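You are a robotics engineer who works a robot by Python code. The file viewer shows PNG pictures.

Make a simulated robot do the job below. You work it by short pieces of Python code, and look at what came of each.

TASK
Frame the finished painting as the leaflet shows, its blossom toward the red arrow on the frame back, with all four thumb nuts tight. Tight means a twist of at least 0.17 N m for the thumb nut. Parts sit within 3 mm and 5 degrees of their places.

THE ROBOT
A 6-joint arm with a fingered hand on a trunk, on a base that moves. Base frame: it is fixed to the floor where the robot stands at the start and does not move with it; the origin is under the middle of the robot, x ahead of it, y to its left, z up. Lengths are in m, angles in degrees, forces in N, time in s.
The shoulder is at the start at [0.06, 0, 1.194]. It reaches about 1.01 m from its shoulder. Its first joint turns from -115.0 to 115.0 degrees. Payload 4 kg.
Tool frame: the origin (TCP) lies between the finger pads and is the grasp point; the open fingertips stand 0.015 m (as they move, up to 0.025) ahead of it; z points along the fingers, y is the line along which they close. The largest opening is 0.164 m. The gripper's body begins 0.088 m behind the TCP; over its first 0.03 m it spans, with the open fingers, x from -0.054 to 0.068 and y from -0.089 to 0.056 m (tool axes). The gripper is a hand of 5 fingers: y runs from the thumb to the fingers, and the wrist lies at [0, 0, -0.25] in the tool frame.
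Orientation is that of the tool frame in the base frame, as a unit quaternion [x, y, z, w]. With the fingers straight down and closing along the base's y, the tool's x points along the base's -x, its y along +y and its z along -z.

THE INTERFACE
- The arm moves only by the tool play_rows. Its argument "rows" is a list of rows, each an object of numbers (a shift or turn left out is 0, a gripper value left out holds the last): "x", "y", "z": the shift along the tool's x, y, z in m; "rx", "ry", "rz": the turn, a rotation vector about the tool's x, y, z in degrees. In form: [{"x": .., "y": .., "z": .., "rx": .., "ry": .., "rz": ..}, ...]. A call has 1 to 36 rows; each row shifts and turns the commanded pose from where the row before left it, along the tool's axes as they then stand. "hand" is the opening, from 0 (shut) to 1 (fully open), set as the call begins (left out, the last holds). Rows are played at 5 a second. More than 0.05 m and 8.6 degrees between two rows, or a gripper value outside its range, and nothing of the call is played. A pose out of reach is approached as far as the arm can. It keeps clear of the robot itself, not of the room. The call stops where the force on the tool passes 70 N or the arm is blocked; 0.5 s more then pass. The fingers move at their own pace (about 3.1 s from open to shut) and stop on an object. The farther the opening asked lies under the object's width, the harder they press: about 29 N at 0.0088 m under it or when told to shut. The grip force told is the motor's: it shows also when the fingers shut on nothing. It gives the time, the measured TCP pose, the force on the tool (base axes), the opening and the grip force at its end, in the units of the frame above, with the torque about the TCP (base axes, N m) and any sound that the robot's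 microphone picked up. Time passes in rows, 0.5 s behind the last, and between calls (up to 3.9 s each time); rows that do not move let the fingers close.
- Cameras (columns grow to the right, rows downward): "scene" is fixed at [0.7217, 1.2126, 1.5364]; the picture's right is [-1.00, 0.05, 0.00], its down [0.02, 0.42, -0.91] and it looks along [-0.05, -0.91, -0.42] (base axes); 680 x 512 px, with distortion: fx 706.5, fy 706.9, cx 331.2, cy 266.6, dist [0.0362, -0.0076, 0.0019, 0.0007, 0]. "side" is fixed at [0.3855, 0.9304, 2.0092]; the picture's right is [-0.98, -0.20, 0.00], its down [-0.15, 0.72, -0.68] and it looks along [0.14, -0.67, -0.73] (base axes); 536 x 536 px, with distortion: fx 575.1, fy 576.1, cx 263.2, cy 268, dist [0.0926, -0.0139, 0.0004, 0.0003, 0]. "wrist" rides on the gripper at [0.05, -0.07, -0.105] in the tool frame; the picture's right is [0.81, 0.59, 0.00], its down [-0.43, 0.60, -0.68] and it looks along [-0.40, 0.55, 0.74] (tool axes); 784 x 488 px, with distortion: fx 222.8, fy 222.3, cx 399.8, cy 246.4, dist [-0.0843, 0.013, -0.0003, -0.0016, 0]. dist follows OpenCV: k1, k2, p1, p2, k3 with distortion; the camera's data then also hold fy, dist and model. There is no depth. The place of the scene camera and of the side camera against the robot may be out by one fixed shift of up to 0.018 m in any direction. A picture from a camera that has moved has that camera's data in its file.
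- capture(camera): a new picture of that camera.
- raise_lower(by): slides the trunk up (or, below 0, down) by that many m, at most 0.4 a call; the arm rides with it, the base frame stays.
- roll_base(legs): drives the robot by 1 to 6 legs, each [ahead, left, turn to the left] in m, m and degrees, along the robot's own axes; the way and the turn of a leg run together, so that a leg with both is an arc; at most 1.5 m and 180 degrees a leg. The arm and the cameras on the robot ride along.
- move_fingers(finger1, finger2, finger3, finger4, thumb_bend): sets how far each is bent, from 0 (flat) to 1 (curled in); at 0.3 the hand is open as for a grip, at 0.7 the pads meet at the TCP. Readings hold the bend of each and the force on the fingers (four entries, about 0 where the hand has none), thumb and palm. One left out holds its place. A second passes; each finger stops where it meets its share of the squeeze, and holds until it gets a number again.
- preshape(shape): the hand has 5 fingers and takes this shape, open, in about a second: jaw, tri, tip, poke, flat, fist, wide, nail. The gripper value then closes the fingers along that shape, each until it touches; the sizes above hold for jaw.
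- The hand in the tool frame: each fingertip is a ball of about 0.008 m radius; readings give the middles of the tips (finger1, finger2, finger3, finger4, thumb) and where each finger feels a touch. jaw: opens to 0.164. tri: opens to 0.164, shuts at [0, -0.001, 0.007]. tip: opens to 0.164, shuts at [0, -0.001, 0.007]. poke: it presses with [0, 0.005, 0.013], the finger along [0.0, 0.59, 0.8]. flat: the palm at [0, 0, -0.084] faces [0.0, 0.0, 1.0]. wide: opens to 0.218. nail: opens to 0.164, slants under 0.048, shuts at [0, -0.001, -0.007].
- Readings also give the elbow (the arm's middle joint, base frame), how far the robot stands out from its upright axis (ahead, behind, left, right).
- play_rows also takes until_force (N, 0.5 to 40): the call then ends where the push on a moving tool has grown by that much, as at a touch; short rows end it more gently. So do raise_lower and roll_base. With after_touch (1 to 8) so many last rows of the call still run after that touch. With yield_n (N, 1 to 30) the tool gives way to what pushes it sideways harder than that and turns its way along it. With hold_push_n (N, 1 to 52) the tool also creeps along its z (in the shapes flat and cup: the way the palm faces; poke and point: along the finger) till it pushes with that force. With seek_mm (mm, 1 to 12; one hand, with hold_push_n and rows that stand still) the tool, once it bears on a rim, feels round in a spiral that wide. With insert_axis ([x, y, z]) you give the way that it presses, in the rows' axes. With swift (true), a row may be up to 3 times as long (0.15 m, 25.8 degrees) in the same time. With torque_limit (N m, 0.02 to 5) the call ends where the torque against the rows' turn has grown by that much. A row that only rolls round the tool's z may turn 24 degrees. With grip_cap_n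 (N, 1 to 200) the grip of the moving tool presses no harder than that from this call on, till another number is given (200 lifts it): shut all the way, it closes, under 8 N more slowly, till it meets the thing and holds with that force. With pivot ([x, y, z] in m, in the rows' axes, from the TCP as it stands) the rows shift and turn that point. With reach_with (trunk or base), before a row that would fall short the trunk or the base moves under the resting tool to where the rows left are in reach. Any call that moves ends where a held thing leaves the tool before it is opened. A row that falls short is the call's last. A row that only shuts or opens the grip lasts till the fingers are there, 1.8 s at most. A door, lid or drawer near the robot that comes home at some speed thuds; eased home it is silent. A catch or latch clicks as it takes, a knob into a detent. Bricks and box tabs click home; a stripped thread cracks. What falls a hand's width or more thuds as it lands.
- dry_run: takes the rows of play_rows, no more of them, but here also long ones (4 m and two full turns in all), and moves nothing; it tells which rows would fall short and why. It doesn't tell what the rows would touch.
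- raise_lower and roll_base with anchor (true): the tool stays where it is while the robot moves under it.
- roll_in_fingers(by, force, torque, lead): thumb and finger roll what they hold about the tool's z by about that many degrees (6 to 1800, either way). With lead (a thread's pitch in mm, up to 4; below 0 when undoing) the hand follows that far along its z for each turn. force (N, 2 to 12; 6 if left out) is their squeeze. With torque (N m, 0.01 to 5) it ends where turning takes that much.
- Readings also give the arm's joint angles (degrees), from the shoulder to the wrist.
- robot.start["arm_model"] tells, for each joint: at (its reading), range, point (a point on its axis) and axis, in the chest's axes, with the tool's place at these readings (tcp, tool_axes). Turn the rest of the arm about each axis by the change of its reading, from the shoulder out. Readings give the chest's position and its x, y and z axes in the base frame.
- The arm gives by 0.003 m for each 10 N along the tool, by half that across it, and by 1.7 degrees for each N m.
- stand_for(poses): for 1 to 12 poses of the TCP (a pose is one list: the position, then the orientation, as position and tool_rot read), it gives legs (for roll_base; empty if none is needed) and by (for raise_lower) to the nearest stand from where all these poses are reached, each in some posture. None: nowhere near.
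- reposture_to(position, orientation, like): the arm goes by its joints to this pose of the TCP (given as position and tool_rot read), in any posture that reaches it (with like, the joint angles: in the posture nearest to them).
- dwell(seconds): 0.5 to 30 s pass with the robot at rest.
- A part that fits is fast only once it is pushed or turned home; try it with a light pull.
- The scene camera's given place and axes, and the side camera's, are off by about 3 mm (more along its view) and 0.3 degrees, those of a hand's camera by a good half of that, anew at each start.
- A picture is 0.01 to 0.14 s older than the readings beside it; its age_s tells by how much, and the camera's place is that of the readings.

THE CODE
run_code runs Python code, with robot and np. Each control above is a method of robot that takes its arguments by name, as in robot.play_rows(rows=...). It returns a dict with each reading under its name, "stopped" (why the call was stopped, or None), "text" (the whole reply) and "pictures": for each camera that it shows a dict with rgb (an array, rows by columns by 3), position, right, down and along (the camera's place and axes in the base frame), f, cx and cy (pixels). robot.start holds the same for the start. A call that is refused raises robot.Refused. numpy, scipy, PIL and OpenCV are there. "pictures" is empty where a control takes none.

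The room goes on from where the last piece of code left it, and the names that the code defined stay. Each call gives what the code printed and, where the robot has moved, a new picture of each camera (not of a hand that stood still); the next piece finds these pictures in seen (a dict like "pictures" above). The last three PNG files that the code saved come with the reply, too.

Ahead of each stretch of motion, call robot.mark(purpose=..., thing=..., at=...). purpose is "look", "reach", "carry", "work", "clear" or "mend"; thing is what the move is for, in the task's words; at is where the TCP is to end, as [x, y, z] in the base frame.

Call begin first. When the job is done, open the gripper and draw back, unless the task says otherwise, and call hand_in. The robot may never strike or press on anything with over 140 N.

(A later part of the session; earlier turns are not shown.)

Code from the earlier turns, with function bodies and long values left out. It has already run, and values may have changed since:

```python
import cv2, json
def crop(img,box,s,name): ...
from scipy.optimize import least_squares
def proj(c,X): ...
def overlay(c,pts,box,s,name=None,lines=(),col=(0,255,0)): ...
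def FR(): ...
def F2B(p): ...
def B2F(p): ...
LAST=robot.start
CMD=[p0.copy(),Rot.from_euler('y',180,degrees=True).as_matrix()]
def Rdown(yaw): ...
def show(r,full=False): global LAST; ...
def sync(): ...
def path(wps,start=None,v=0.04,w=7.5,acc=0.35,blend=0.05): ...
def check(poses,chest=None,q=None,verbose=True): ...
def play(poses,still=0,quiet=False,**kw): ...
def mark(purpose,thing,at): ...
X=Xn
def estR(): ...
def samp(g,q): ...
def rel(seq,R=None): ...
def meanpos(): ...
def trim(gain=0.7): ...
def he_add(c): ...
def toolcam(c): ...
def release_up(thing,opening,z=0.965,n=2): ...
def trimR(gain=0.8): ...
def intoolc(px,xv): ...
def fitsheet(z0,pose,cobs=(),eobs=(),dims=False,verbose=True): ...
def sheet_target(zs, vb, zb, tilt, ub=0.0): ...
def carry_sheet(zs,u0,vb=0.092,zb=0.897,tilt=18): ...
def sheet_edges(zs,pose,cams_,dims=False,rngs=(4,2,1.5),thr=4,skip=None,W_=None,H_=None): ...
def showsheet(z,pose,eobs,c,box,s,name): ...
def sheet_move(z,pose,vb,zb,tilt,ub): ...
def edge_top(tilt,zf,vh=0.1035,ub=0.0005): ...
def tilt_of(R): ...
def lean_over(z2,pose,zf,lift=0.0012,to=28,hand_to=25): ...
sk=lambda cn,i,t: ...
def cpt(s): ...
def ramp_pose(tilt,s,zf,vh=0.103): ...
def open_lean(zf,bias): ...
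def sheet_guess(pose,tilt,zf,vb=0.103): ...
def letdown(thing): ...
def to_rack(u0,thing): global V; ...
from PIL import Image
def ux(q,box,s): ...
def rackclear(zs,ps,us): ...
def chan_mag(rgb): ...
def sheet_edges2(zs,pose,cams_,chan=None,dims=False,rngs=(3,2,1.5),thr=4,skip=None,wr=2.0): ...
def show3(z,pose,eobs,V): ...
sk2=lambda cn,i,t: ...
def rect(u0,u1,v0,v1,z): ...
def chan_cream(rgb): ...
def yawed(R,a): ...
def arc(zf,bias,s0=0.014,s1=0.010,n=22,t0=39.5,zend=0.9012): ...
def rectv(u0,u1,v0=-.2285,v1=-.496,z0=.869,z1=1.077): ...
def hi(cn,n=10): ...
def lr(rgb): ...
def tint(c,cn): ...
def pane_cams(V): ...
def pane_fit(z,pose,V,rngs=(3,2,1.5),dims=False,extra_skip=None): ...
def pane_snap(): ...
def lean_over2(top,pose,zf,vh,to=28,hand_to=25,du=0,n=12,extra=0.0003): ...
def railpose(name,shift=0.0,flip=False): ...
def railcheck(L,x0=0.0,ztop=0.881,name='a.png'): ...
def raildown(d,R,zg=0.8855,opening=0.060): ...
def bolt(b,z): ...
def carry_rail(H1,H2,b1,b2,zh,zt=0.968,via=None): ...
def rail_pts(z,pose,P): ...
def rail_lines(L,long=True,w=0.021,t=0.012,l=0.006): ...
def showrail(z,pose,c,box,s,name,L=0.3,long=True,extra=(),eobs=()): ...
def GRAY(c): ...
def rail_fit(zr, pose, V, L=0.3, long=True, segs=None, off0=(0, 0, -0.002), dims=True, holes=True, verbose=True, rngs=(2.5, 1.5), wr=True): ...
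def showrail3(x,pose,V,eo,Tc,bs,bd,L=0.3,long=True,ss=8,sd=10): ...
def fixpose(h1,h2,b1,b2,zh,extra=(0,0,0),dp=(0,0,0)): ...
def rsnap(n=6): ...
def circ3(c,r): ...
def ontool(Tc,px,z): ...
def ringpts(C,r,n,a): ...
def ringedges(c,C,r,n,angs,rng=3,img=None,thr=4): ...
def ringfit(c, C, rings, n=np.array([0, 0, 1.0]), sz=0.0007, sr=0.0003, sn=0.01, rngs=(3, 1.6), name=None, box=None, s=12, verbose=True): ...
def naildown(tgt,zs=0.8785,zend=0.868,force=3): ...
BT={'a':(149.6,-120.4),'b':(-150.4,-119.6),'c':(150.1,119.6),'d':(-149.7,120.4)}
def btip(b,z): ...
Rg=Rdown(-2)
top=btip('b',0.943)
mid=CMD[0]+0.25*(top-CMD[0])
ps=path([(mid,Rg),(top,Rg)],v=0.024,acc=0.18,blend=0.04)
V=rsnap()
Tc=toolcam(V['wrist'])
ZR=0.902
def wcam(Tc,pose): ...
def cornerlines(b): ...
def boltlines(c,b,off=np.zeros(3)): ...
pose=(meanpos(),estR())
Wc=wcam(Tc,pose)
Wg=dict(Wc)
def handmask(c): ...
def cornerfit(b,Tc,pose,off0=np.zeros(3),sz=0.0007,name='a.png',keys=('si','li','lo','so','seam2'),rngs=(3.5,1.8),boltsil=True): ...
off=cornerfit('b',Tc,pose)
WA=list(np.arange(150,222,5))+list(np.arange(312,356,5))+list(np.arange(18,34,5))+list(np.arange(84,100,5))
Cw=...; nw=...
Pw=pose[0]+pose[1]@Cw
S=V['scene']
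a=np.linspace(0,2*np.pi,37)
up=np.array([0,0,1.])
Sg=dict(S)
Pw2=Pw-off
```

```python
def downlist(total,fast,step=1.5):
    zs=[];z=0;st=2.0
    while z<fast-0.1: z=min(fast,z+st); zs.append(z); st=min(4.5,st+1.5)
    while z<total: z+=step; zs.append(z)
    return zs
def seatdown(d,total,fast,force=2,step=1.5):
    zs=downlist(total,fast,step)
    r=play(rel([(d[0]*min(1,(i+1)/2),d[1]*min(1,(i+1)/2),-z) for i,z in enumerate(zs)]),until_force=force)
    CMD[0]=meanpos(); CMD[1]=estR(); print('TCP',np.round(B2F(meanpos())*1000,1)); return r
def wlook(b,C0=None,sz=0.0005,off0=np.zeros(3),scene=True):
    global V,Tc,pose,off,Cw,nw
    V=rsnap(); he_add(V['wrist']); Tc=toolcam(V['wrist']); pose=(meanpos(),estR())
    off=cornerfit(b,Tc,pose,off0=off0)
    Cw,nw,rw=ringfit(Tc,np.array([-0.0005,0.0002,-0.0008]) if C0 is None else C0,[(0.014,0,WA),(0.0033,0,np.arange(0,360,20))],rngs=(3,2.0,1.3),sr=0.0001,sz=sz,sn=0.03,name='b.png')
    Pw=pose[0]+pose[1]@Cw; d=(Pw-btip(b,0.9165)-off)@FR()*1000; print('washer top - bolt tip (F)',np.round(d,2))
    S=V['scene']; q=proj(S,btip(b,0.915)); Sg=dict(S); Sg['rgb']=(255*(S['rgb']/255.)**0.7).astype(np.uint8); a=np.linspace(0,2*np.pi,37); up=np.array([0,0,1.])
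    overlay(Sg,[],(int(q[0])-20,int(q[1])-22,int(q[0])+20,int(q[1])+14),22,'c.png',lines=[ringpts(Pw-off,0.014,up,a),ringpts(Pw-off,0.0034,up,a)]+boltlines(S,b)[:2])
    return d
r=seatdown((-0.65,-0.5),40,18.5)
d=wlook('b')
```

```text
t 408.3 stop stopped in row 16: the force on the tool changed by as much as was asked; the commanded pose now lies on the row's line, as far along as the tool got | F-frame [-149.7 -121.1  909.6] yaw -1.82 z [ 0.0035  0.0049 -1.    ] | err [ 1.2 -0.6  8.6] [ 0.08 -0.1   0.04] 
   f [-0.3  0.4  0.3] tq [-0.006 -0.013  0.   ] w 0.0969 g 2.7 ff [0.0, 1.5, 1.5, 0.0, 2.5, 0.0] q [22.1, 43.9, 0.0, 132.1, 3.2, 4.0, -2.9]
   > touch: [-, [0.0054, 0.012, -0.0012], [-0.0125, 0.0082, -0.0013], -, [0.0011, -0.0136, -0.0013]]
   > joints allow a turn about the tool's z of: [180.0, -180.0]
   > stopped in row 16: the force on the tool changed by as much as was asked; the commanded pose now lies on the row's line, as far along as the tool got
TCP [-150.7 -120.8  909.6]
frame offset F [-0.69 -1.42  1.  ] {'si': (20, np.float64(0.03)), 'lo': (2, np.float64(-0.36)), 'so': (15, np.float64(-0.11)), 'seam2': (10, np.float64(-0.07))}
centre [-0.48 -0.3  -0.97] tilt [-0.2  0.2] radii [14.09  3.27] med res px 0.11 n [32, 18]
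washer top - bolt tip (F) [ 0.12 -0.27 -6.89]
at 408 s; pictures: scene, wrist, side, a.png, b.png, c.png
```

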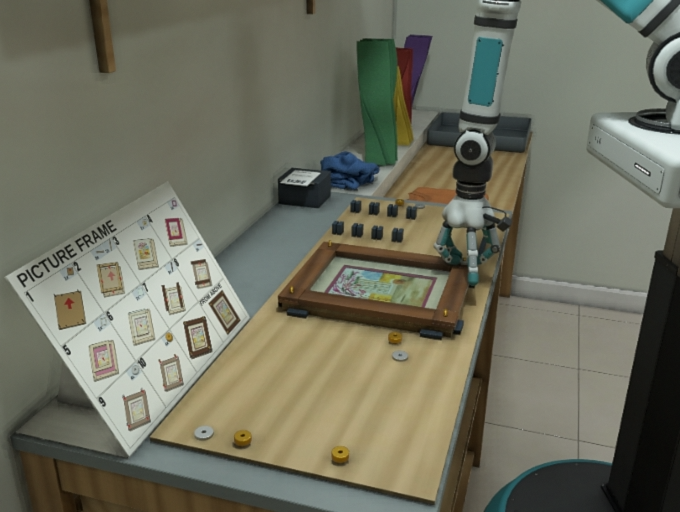

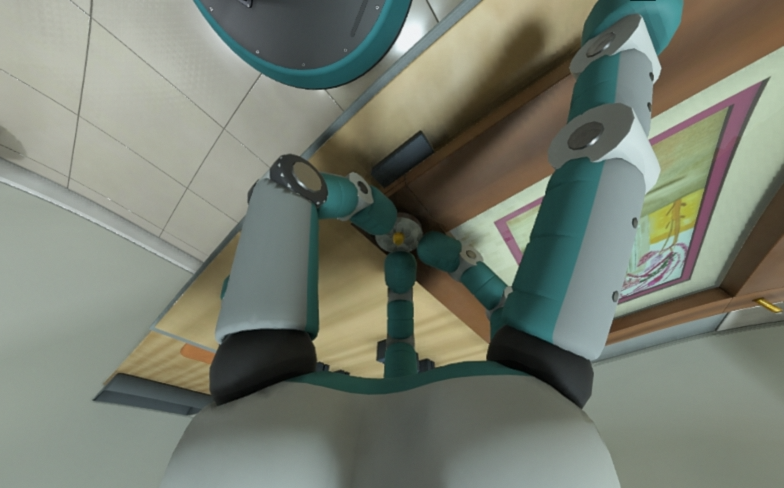

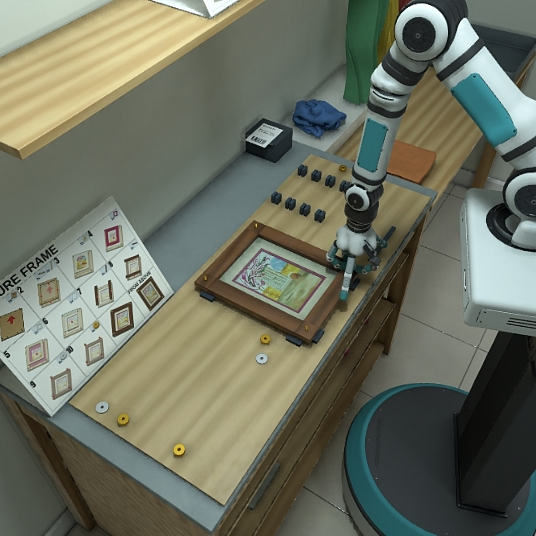

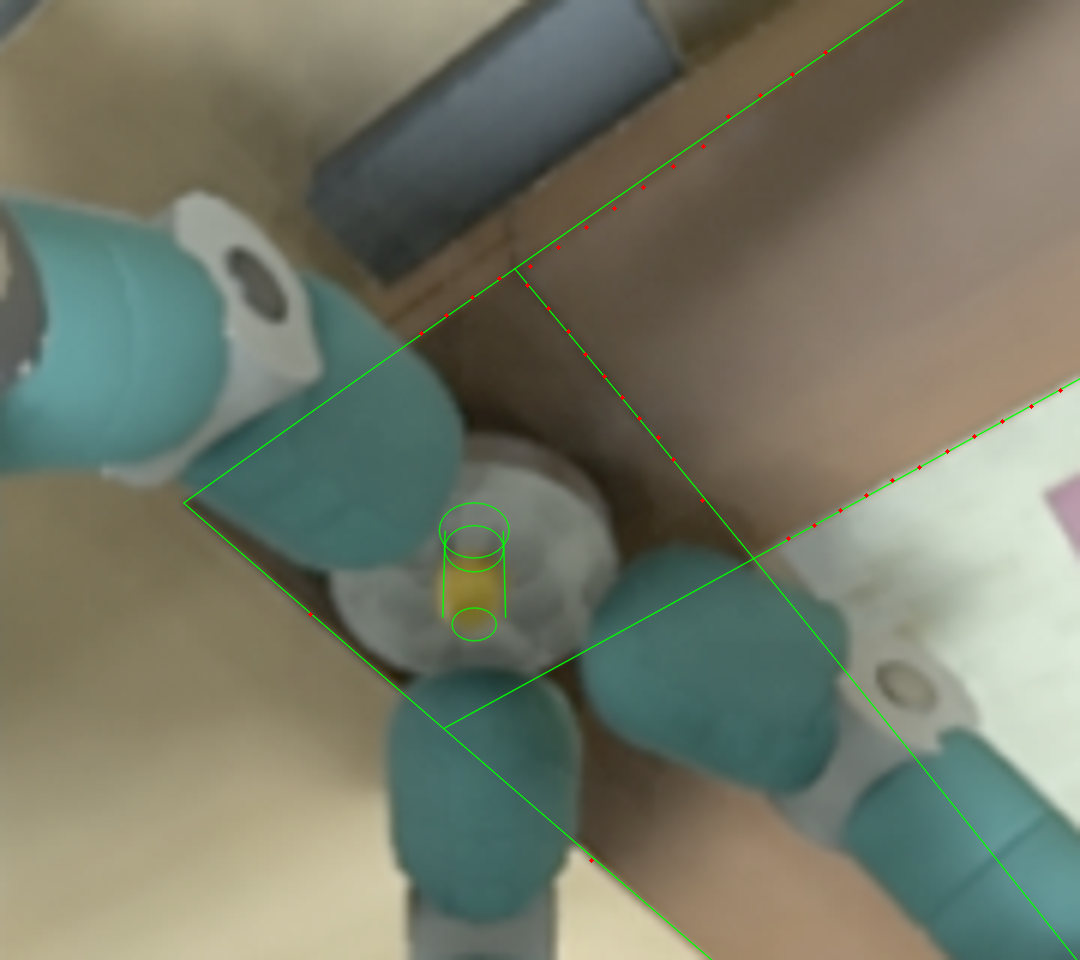

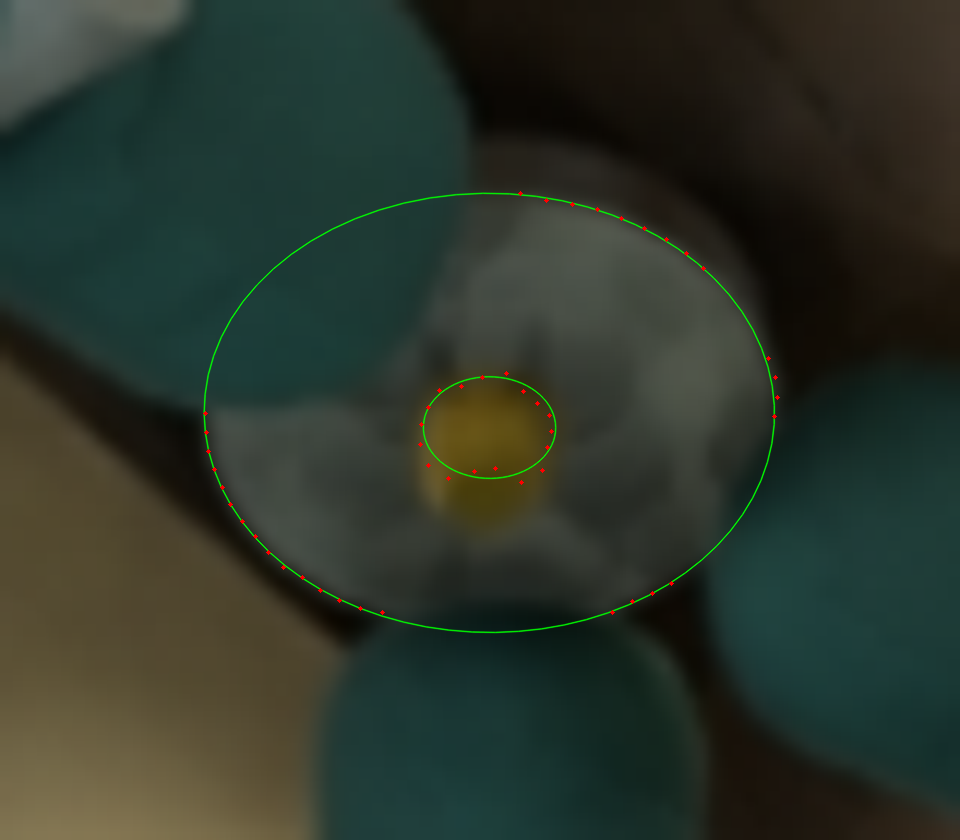

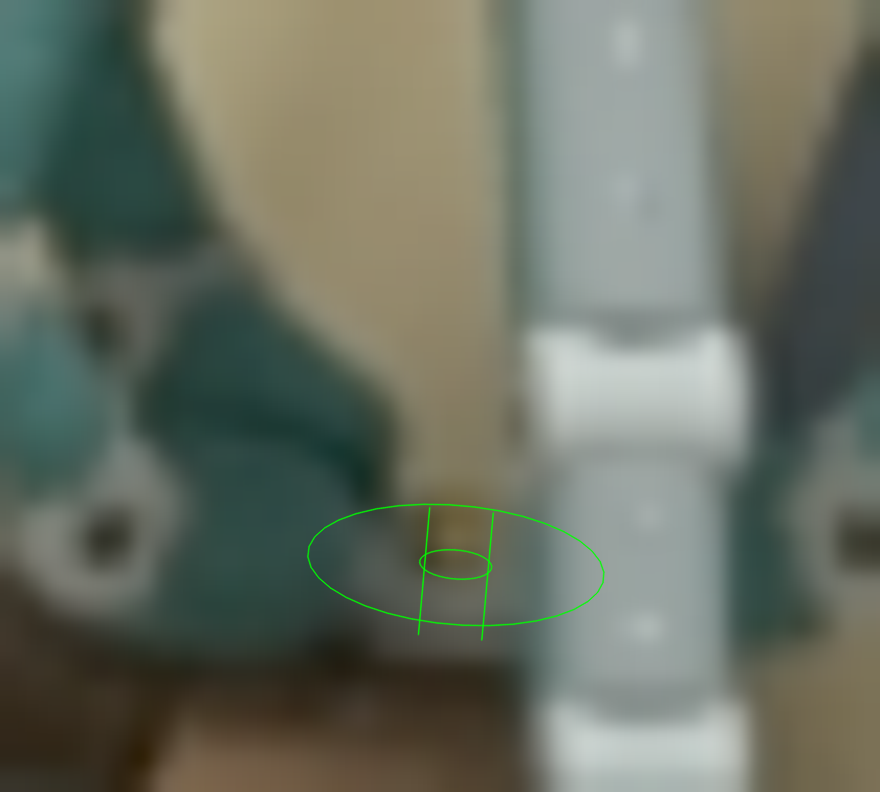

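```python
r=play(rel([(-0.12*i,-0.14*i,0) for i in range(1,5)]),still=6,hold_push_n=1.5); sync()
CMD[0]=meanpos(); CMD[1]=estR(); print(np.round(B2F(meanpos())*1000,1))
d=wlook('b',off0=np.array([0,0,0.0007]))
```

```text
t 410.4 stop None | F-frame [-149.6 -121.5  909.5] yaw -1.82 z [ 0.0019  0.006  -1.    ] | err [ 1.5 -0.1 -0.1] [ 0.1  -0.03  0.  ] 
   f [-0.9  1.9  2.6] tq [-0.019 -0.007  0.   ] w 0.0969 g 3.6 ff [0.1, 2.0, 1.2, 0.1, 3.9, 0.0] q [22.2, 43.9, 0.0, 132.0, 3.1, 4.0, -2.9]
   > mean force: [-0.44, 1.17, 1.9]
   > touch: [-, [0.0063, 0.0112, -0.0003], [-0.0122, 0.0089, -0.001], -, [0.0022, -0.0145, -0.0004]]
   > joints allow a turn about the tool's z of: [180.0, -180.0]
[-150.1 -121.3  909.7]
frame offset F [-0.22 -1.42  1.4 ] {'si': (20, np.float64(0.0)), 'lo': (2, np.float64(-0.24)), 'so': (15, np.float64(-0.03)), 'seam2': (10, np.float64(-0.04))}
centre [-0.31 -0.24 -0.95] tilt [-0.1 -0.5] radii [14.13  3.09] med res px 0.11 n [32, 18]
washer top - bolt tip (F) [ 0.22 -0.61 -7.25]
at 410 s; pictures: scene, wrist, side, a.png, b.png, c.png
```

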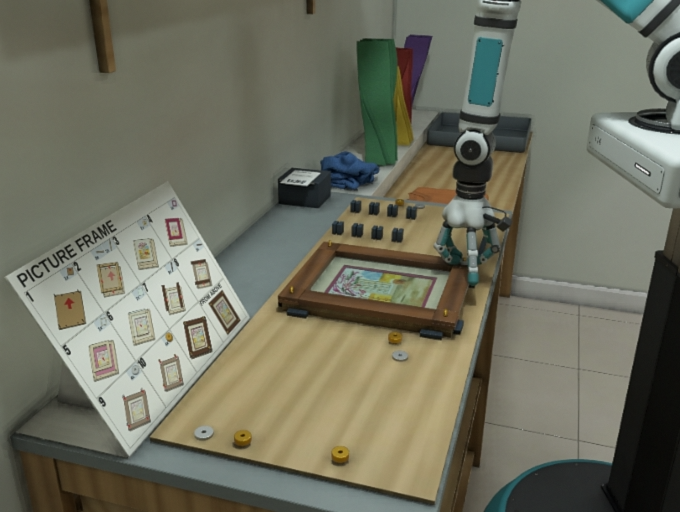

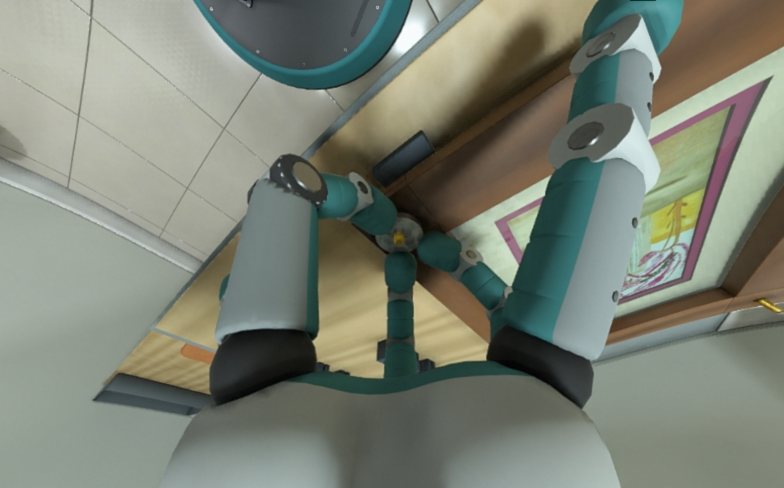

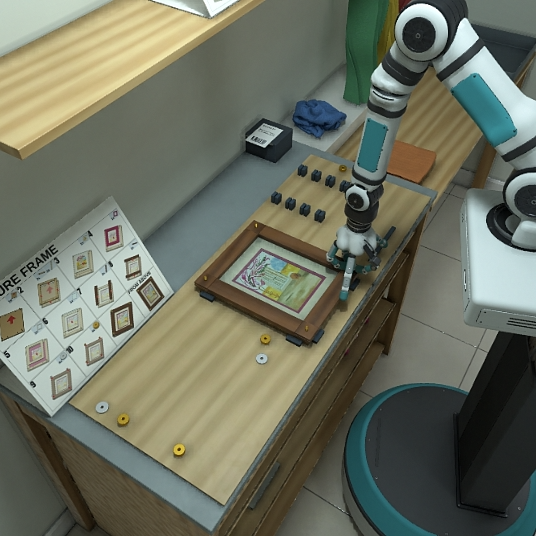

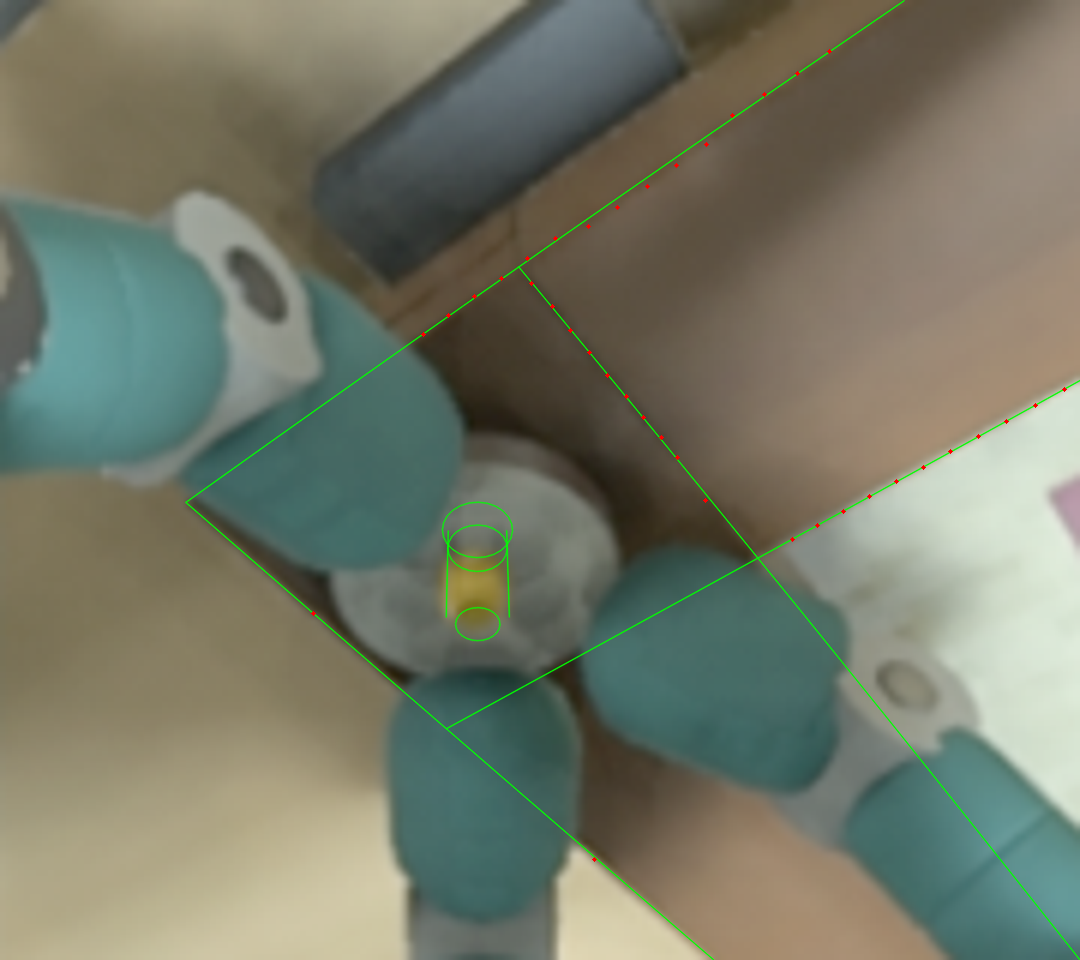

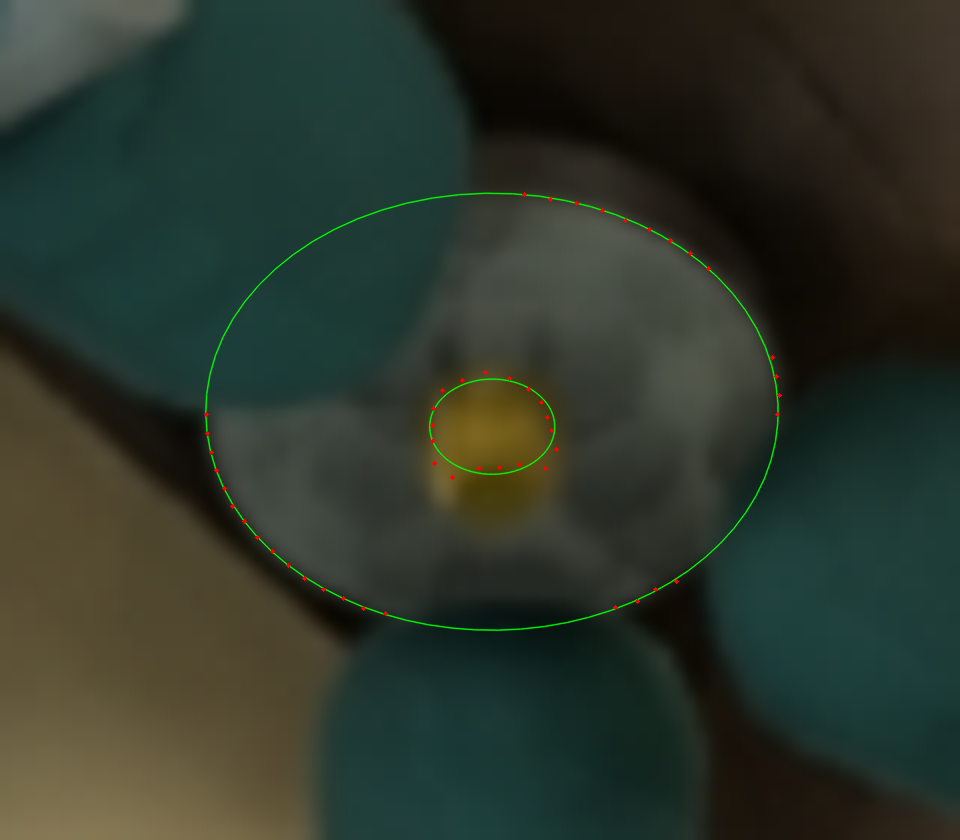

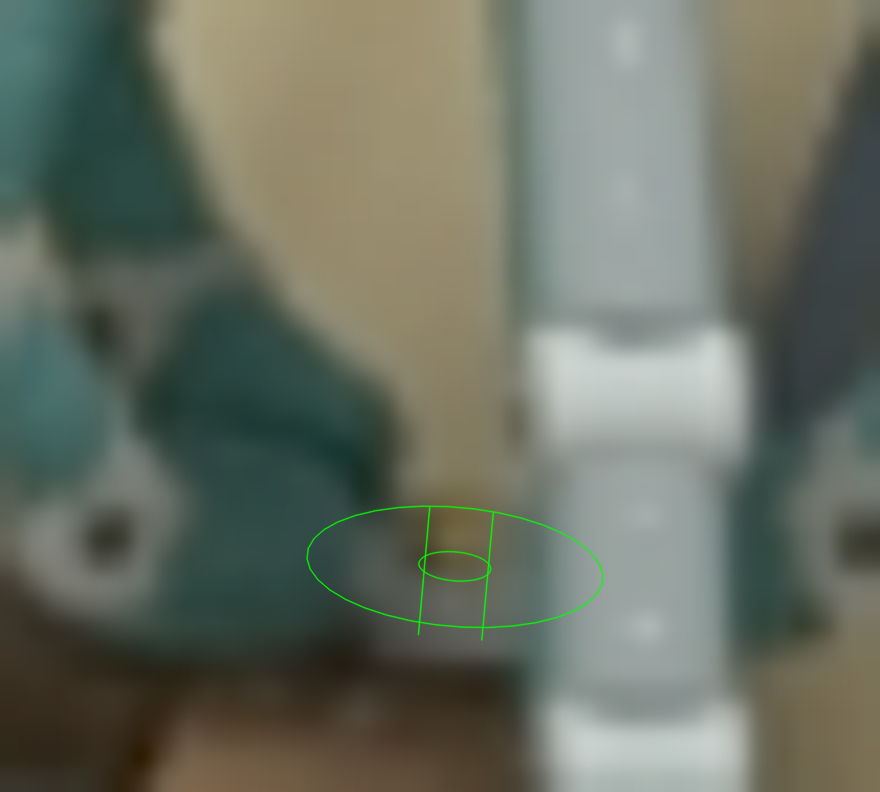

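```python
r=play(rel([(-0.14*i,0.13*i,0) for i in range(1,6)]),still=7,hold_push_n=1.5); sync()
CMD[0]=meanpos(); CMD[1]=estR(); print(np.round(B2F(meanpos())*1000,1))
d=wlook('b',off0=np.array([0,0,0.0007]))
```

```text
t 413.1 stop None | F-frame [-152.  -119.8  906.8] yaw -1.82 z [ 0.0035  0.0049 -1.    ] | err [-1.1  0.9 -2.9] [ 0.01 -0.12  0.  ] 
   f [-0.1 -0.8  1.9] tq [-0.027 -0.042  0.02 ] w 0.0969 g 3.6 ff [0.0, 2.3, 2.0, 0.1, 3.2, 0.0] q [22.1, 44.3, 0.0, 132.0, 3.4, 3.6, -3.1]
   > mean force: [-0.13, -0.03, 0.93]
   > touch: [-, [0.0058, 0.0124, -0.0009], [-0.0089, 0.0103, -0.0008], -, [0.0018, -0.0137, -0.0011]]
   > joints allow a turn about the tool's z of: [180.0, -180.0]
[-151.9 -120.2  907.2]
frame offset F [-1.13 -0.43  1.4 ] {'si': (19, np.float64(-0.02)), 'lo': (11, np.float64(0.0)), 'so': (14, np.float64(0.05)), 'seam2': (10, np.float64(-0.08))}
centre [-0.26 -0.22 -0.97] tilt [-0.3 -0.2] radii [14.16  2.39] med res px 0.06 n [32, 16]
washer top - bolt tip (F) [-0.63 -0.46 -9.75]
at 413 s; pictures: scene, wrist, side, a.png, b.png, c.png
```

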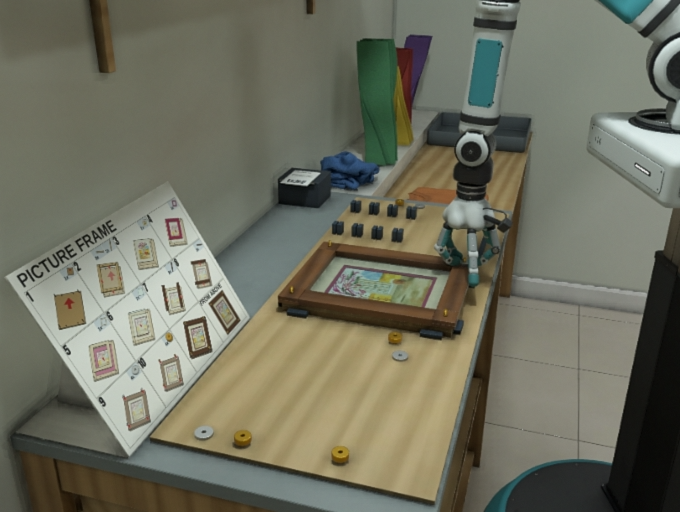

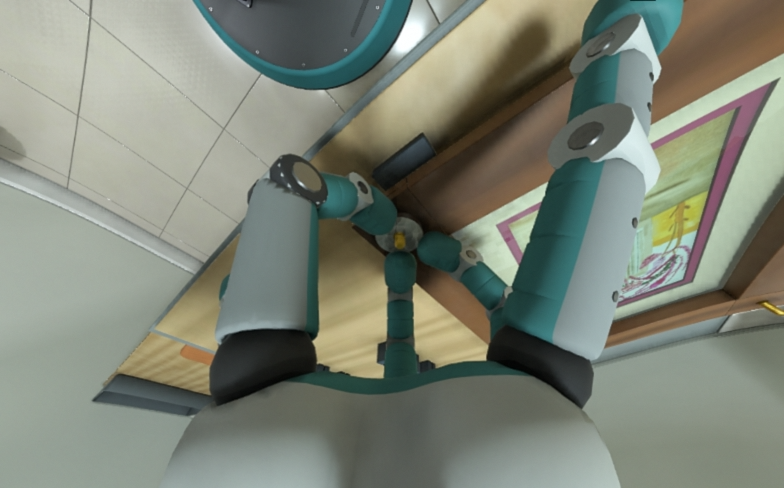

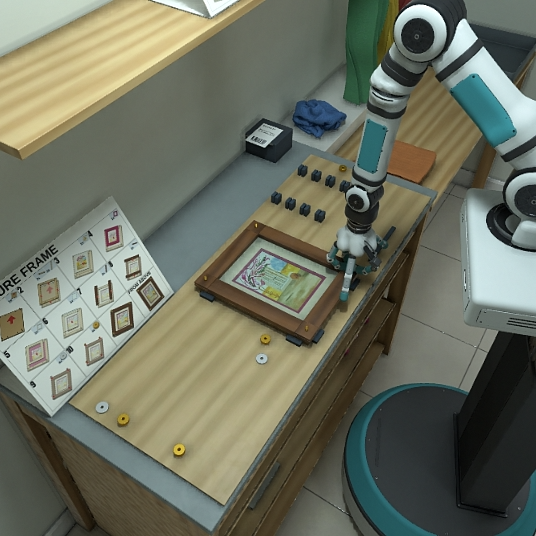

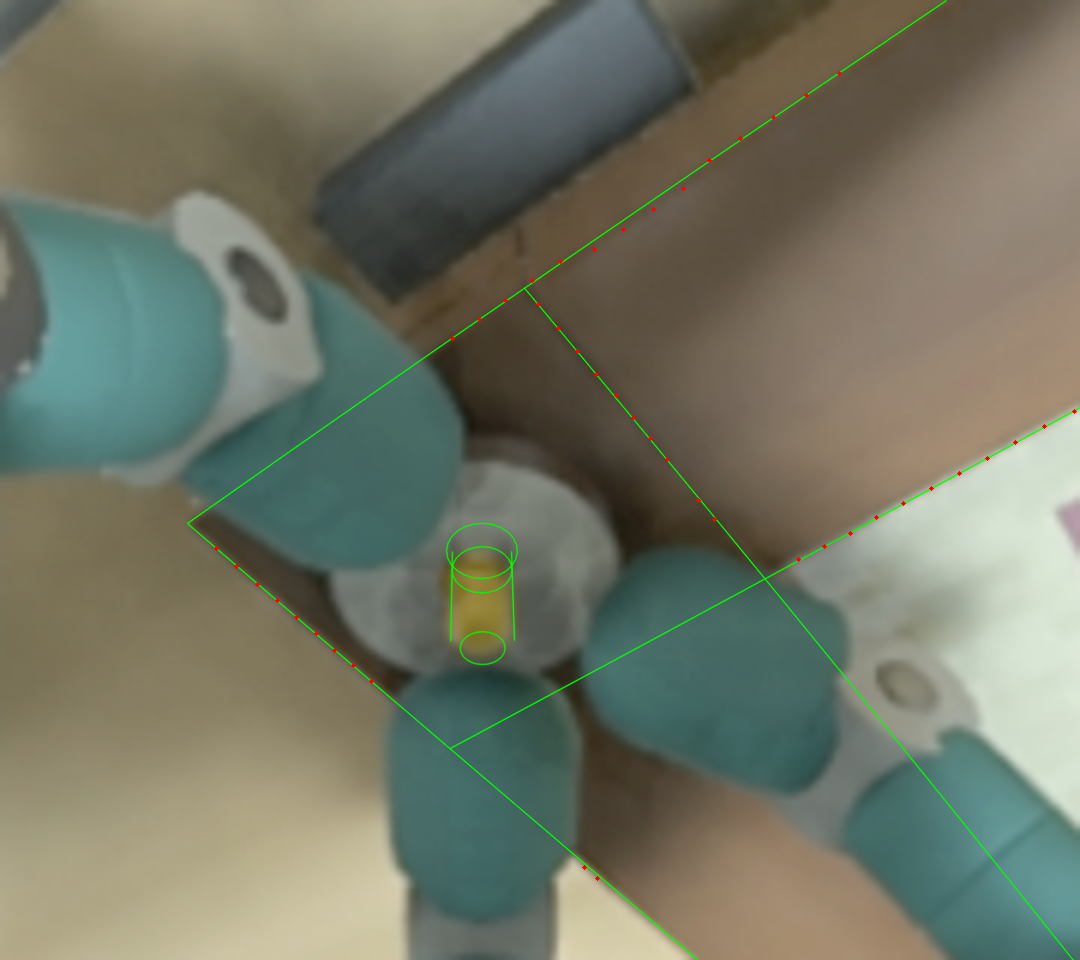

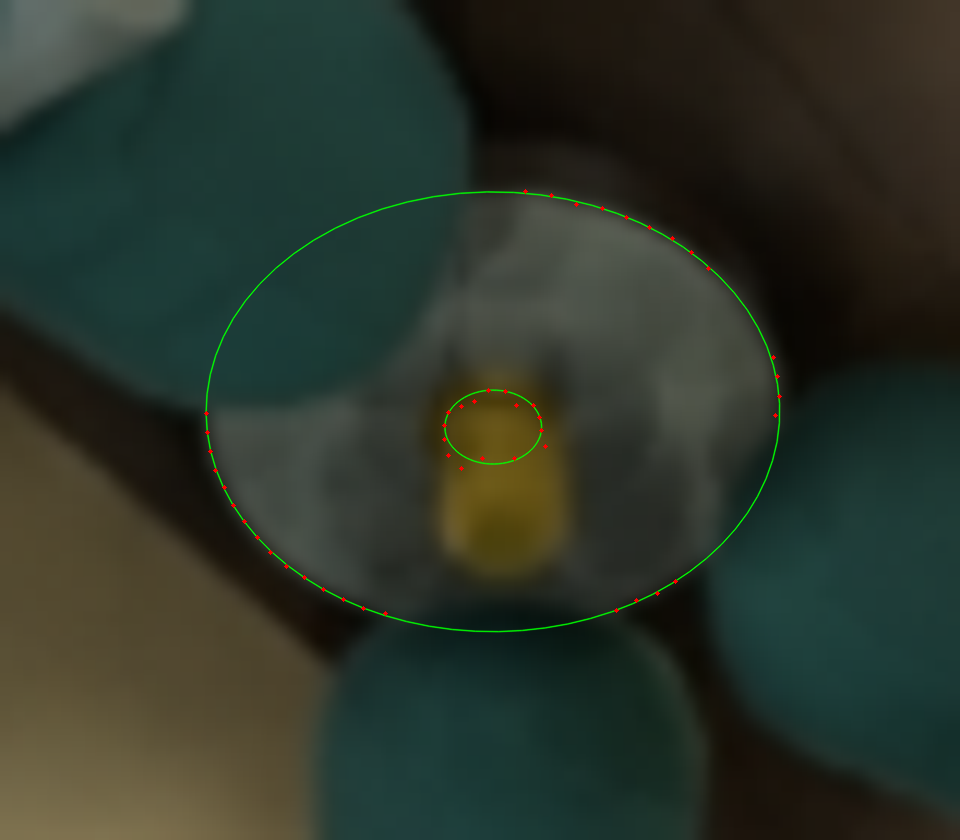

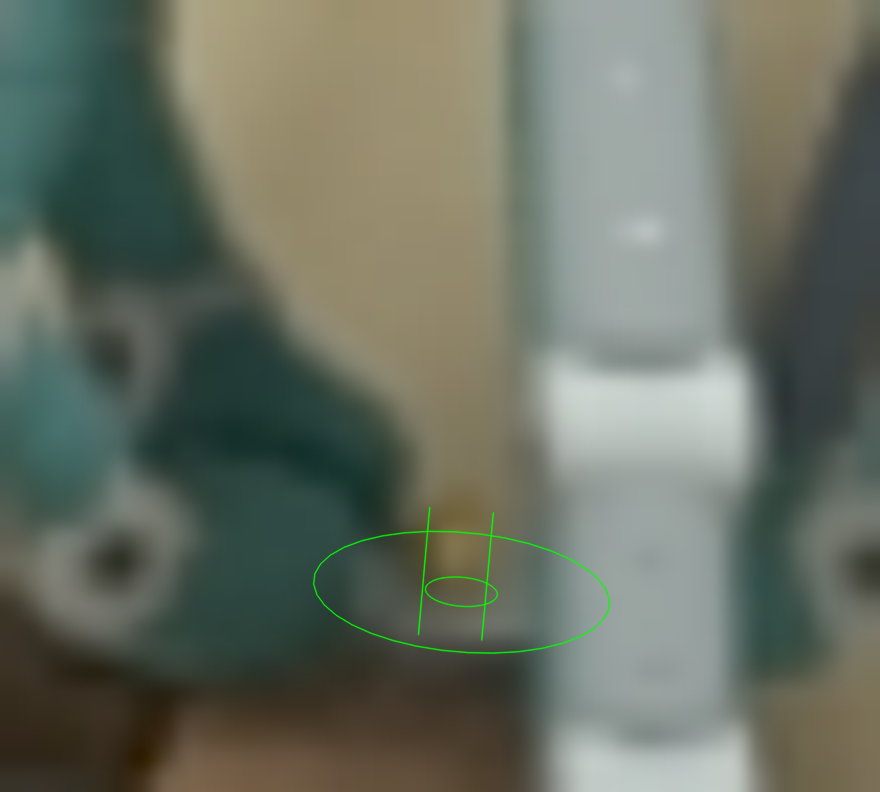

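```python
def gohover(g,Rg,zh,zt=0.94,v=0.03,via=None,**kw):
    up=CMD[0].copy(); up[2]=zt; top=g.copy(); top[2]=zt; hov=g.copy(); hov[2]=zh
    ps=path([(up,CMD[1])]+(via or [])+[(top,Rg)],v=v,w=7,acc=0.25,blend=0.014)
    ps+=path([(hov,Rg)],start=ps[-1],v=0.016,acc=0.3)
    Q,E=check(ps); assert E.max()<0.05
    r=play(ps,still=1,**kw); trim(); trimR(); return r
def wfind(ztop=0.8725,C0=None,name='a.png'):
    global V,Tc,Cw
    V=rsnap(); he_add(V['wrist']); Tc=toolcam(V['wrist'])
    C=np.array([0,0,meanpos()[2]-ztop]) if C0 is None else C0
    Cw,nw,rw=ringfit(Tc,C,[(0.014,0,np.arange(-60,200,7)),(0.0034,0,np.arange(0,360,20))],n=estR().T@[0,0,-1.],name=name,rngs=(4,3,1.6),sr=0.0001,sz=0.0007)
    P=meanpos()+estR()@Cw; print('washer at',np.round(B2F(P)*1000,1)); return P
release_up('washer',0.041,z=0.94,n=2); print(LAST['fingertips'])
g=X['W3']+FR()@np.array([-0.002,-0.0014,0]); g[2]=0.8695; Rg=Rdown(-1.5)
mark('reach','washer',g)
r=gohover(g,Rg,0.893,zt=0.942)
Pw=wfind()
crop(V['scene']['rgb'],(440,240,490,285),16,'b.png'); crop(V['side']['rgb'],(330,245,375,290),16,'c.png')
```

```text
t 414.6 stop None | F-frame [-152.1 -119.7  906.3] yaw -1.82 z [ 0.0035  0.0049 -1.    ] | err [-0.2  0.5 -0.9] [ 0.04 -0.08  0.01] 
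   f [-0.4  0.2 -0.6] tq [ 0.013 -0.006 -0.01 ] w 0.0411 g 0.0 ff [0.1, 0.0, 0.0, 0.0, 0.0, 0.0] q [22.1, 44.4, 0.0, 132.0, 3.5, 3.5, -3.2]
   > mean force: [0.1, -0.19, 0.5]
   > joints allow a turn about the tool's z of: [180.0, -180.0]
[[0.1125, -0.037, -0.0113], [0.0172, 0.0226, -0.0077], [-0.0158, 0.0222, -0.0073], [-0.1126, -0.0379, -0.0107], [0.0001, -0.0291, -0.0079]]
ik: maxerr 0.000 min [ 22.  38.   0.  64.   0.   4. -37.] max [ 59.  72.   0. 134.   4.  46.  -2.] step [4. 3. 0. 6. 1. 3. 4.] n 25
t 420.9 stop None | F-frame [  19.1 -526.4  893.9] yaw -1.82 z [ 0.0026 -0.0067 -1.    ] | err [-2.1 -1.1  0.9] [-0.39 -0.15 -0.32] 
   f [-0.5  0.2  0.6] tq [-0.013  0.006  0.01 ] w 0.0411 g 0.1 ff [0.0, 0.1, 0.1, 0.1, 0.0, 0.1] q [59.4, 71.1, 0.0, 65.1, -0.3, 43.4, -36.9]
   > joints allow a turn about the tool's z of: [210.0, -130.0]
centre [-0.45  2.75 22.57] tilt [-2.  -0.3] radii [13.97  3.37] med res px 0.1 n [38, 18]
washer at [  22.3 -526.9  872.3]
at 421 s; pictures: scene, wrist, side, a.png, b.png, c.png
```

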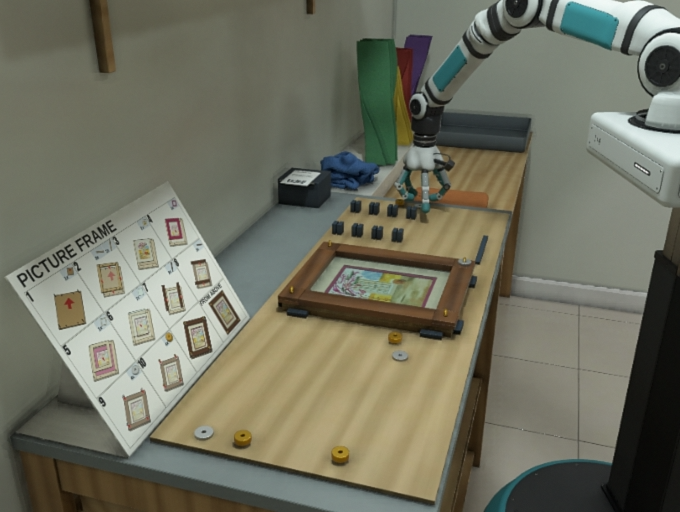

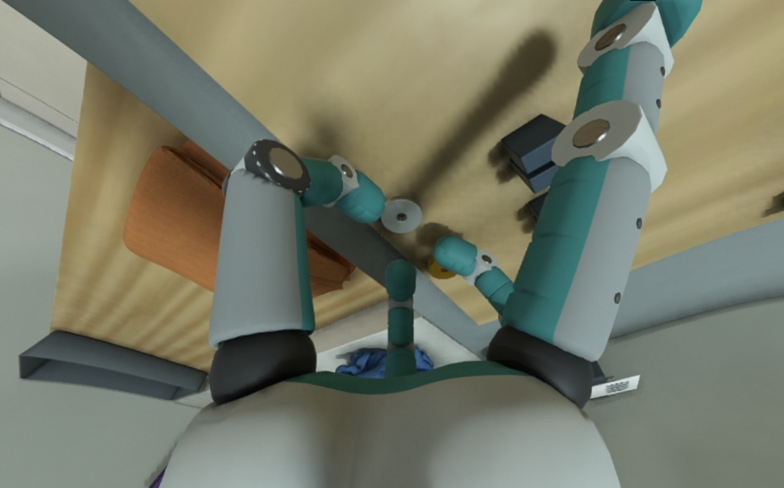

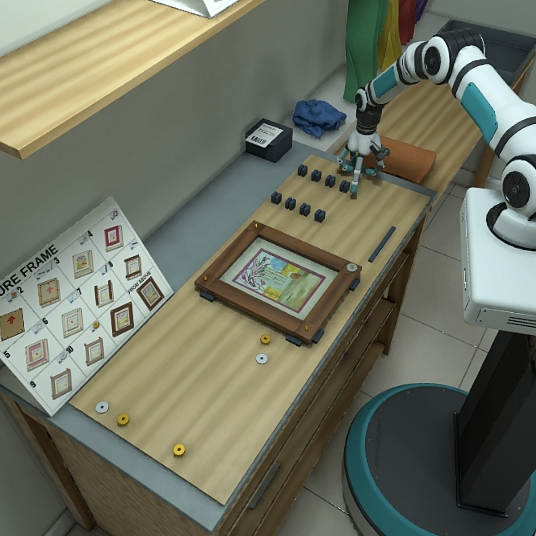

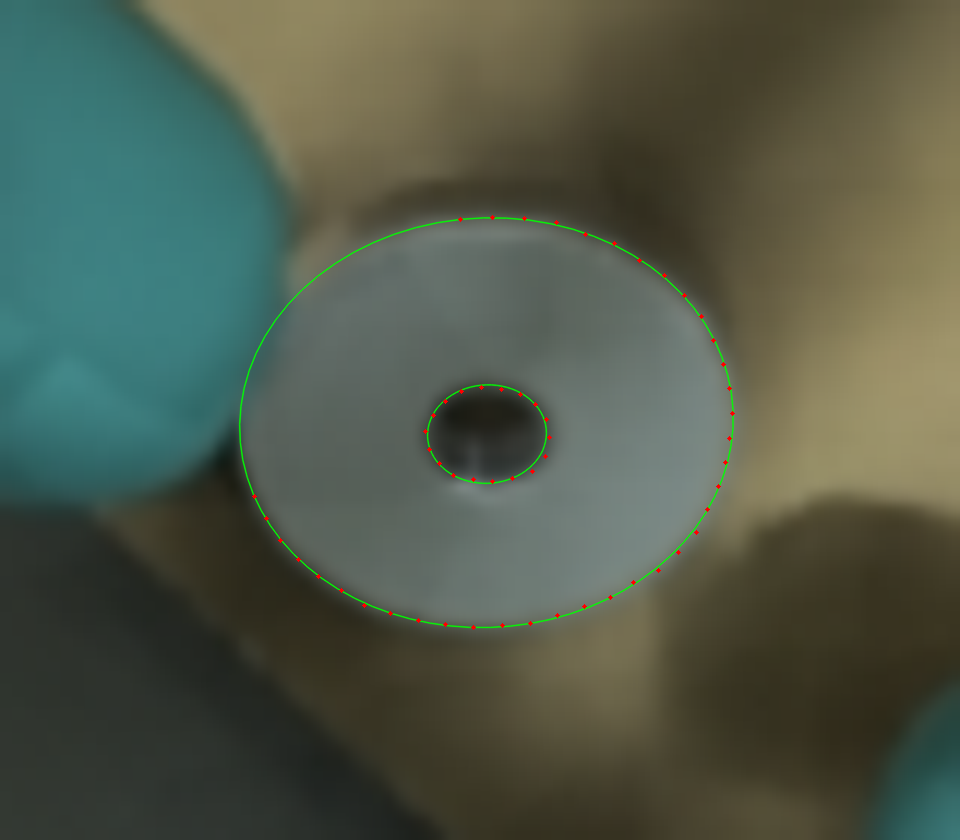

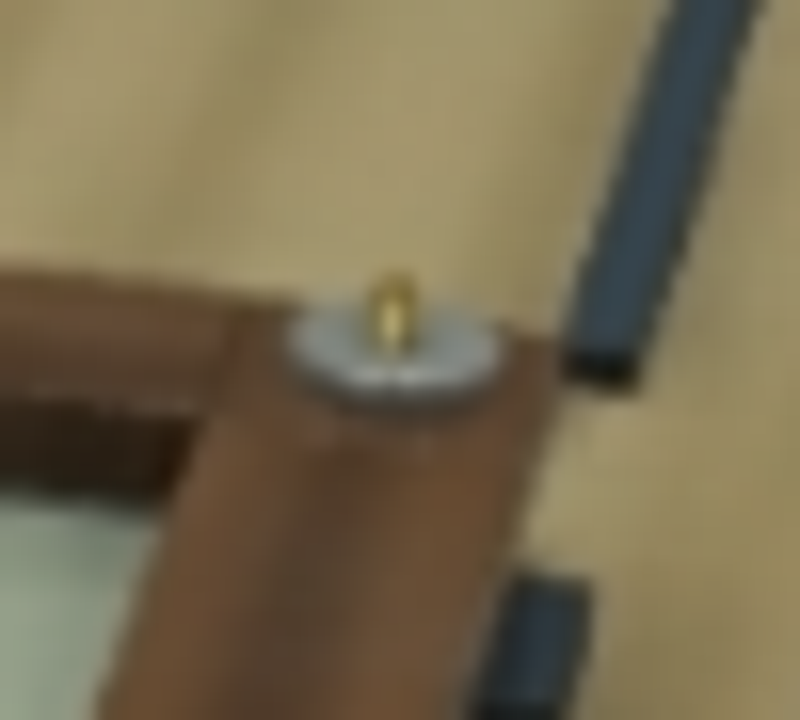

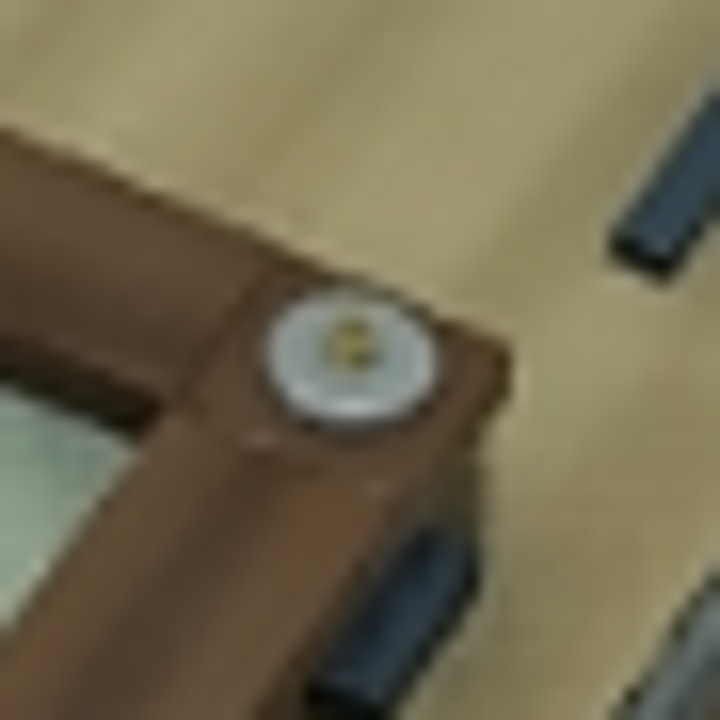

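```python
def pinch_lift(at,thing='washer',zs=(2,7,15,23,31,39,47,53)):
    r=play([],still=4,hand=0.0,grip_cap_n=5,hold_push_n=3); sync()
    ff=r['finger forces']
    if min(ff[1],ff[2],ff[4])<0.8: print('not all three touch'); return r
    r=show(robot.move_fingers(finger1=0.0,finger4=0.0)); CMD[0]=meanpos(); CMD[1]=estR()
    mark('carry',thing,at)
    r=play(rel([(0,0,z) for z in zs])); print(r['bend'],r['fingertips']); return r
r=naildown(Pw,zs=0.876,zend=0.865)
if r['stopped'] and meanpos()[2]<0.872:
    Pw=wfind()
    if np.linalg.norm(Cw[:2])<0.003:
        r=pinch_lift(btip('a',0.907))
V=rsnap(); he_add(V['wrist']); Tc=toolcam(V['wrist'])
crop(V['wrist']['rgb'],(340,180,470,300),8,'b.png')
```

```text
t 423.8 stop stopped in row 12: the force on the tool changed by as much as was asked; the commanded pose now lies on the row's line, as far along as the tool got | F-frame [  23.9 -526.4  868.9] yaw -1.66 z [ 0.0009 -0.0056 -1.    ] | err [1.1 0.2 4. ] [-0.03  0.04  0.05] 
   f [-0.8  0.4  3.2] tq [-0.006 -0.013 -0.01 ] w 0.0406 g 0.1 ff [0.0, 1.1, 0.5, 0.0, 1.2, 0.1] q [59.3, 75.1, 0.0, 61.2, -0.2, 43.2, -36.8]
   > touch: [-, [0.0175, 0.0198, 0.0001], [-0.0133, 0.0219, 0.0], -, [-0.0008, -0.0277, -0.0003]]
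   > joints allow a turn about the tool's z of: [210.0, -130.0]
   > stopped in row 12: the force on the tool changed by as much as was asked; the commanded pose now lies on the row's line, as far along as the tool got
centre [-0.33 -0.42 -2.55] tilt [-1.9  0.8] radii [14.    3.47] med res px 0.11 n [38, 18]
washer at [  23.6 -527.3  872.6]
t 425.1 stop None | F-frame [  24.2 -526.4  868.6] yaw -1.66 z [ 0.0037 -0.0051 -1.    ] | err [ 0.2  0.5 -1.4] [ 0.04 -0.07  0.07] 
   f [0.1 1.  2.7] tq [ 0.026 -0.012 -0.02 ] w 0.0232 g 5.1 ff [0.4, 2.2, 2.7, 0.1, 2.9, 0.0] q [59.3, 75.2, 0.0, 61.2, -0.2, 43.2, -36.8]
   > mean force: [0.33, 0.18, 2.86]
   > touch: [[0.1106, -0.0364, -0.0006], [0.006, 0.0109, -0.0037], [-0.0087, 0.012, -0.0055], -, [0.0001, -0.0139, -0.0053]]
   > joints allow a turn about the tool's z of: [210.0, -130.0]
t 426.1 stop None | F-frame [  23.9 -526.3  868.7] yaw -1.66 z [ 0.0009 -0.0056 -1.    ] | err [-0.4  0.2  0.1] [-0.03  0.16 -0.  ] 
   f [-0.1 -0.9  3.1] tq [ 0.034  0.024 -0.01 ] w 0.0955 g 5.4 ff [0.3, 3.3, 2.5, 0.1, 4.3, 0.0] q [59.3, 75.2, 0.0, 61.2, -0.2, 43.3, -36.8]
   > mean force: [0.0, 0.02, 3.24]
   > touch: [[0.1087, -0.035, -0.0006], [0.007, 0.0111, -0.0046], [-0.0068, 0.0114, -0.0052], -, [0.0012, -0.0138, -0.0034]]
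t 428.1 stop None | F-frame [  21.6 -527.6  920.7] yaw -1.66 z [ 0.0009 -0.0056 -1.    ] | err [-1.9 -1.  -1.6] [-0.05  0.01  0.07] 
   f [ 0.   0.2 -0.4] tq [-0.032 -0.001  0.01 ] w 0.0961 g 3.1 ff [0.1, 2.0, 1.8, 0.0, 2.8, 0.1] q [59.3, 68.4, 0.0, 66.2, -0.3, 45.1, -36.8]
   > touch: [-, [0.005, 0.011, -0.002], [-0.0057, 0.0117, -0.0012], -, [0.0029, -0.014, -0.0003]]
   > joints allow a turn about the tool's z of: [210.0, -130.0]
[0.08, 0.71, 0.71, 0.02, 0.59] [[0.11, -0.0353, -0.0079], [0.0101, 0.0152, -0.0086], [-0.0112, 0.0156, -0.0084], [-0.1108, -0.0357, -0.0101], [0.0005, -0.0185, -0.0082]]
at 428 s; pictures: scene, wrist, side, a.png, b.png
```

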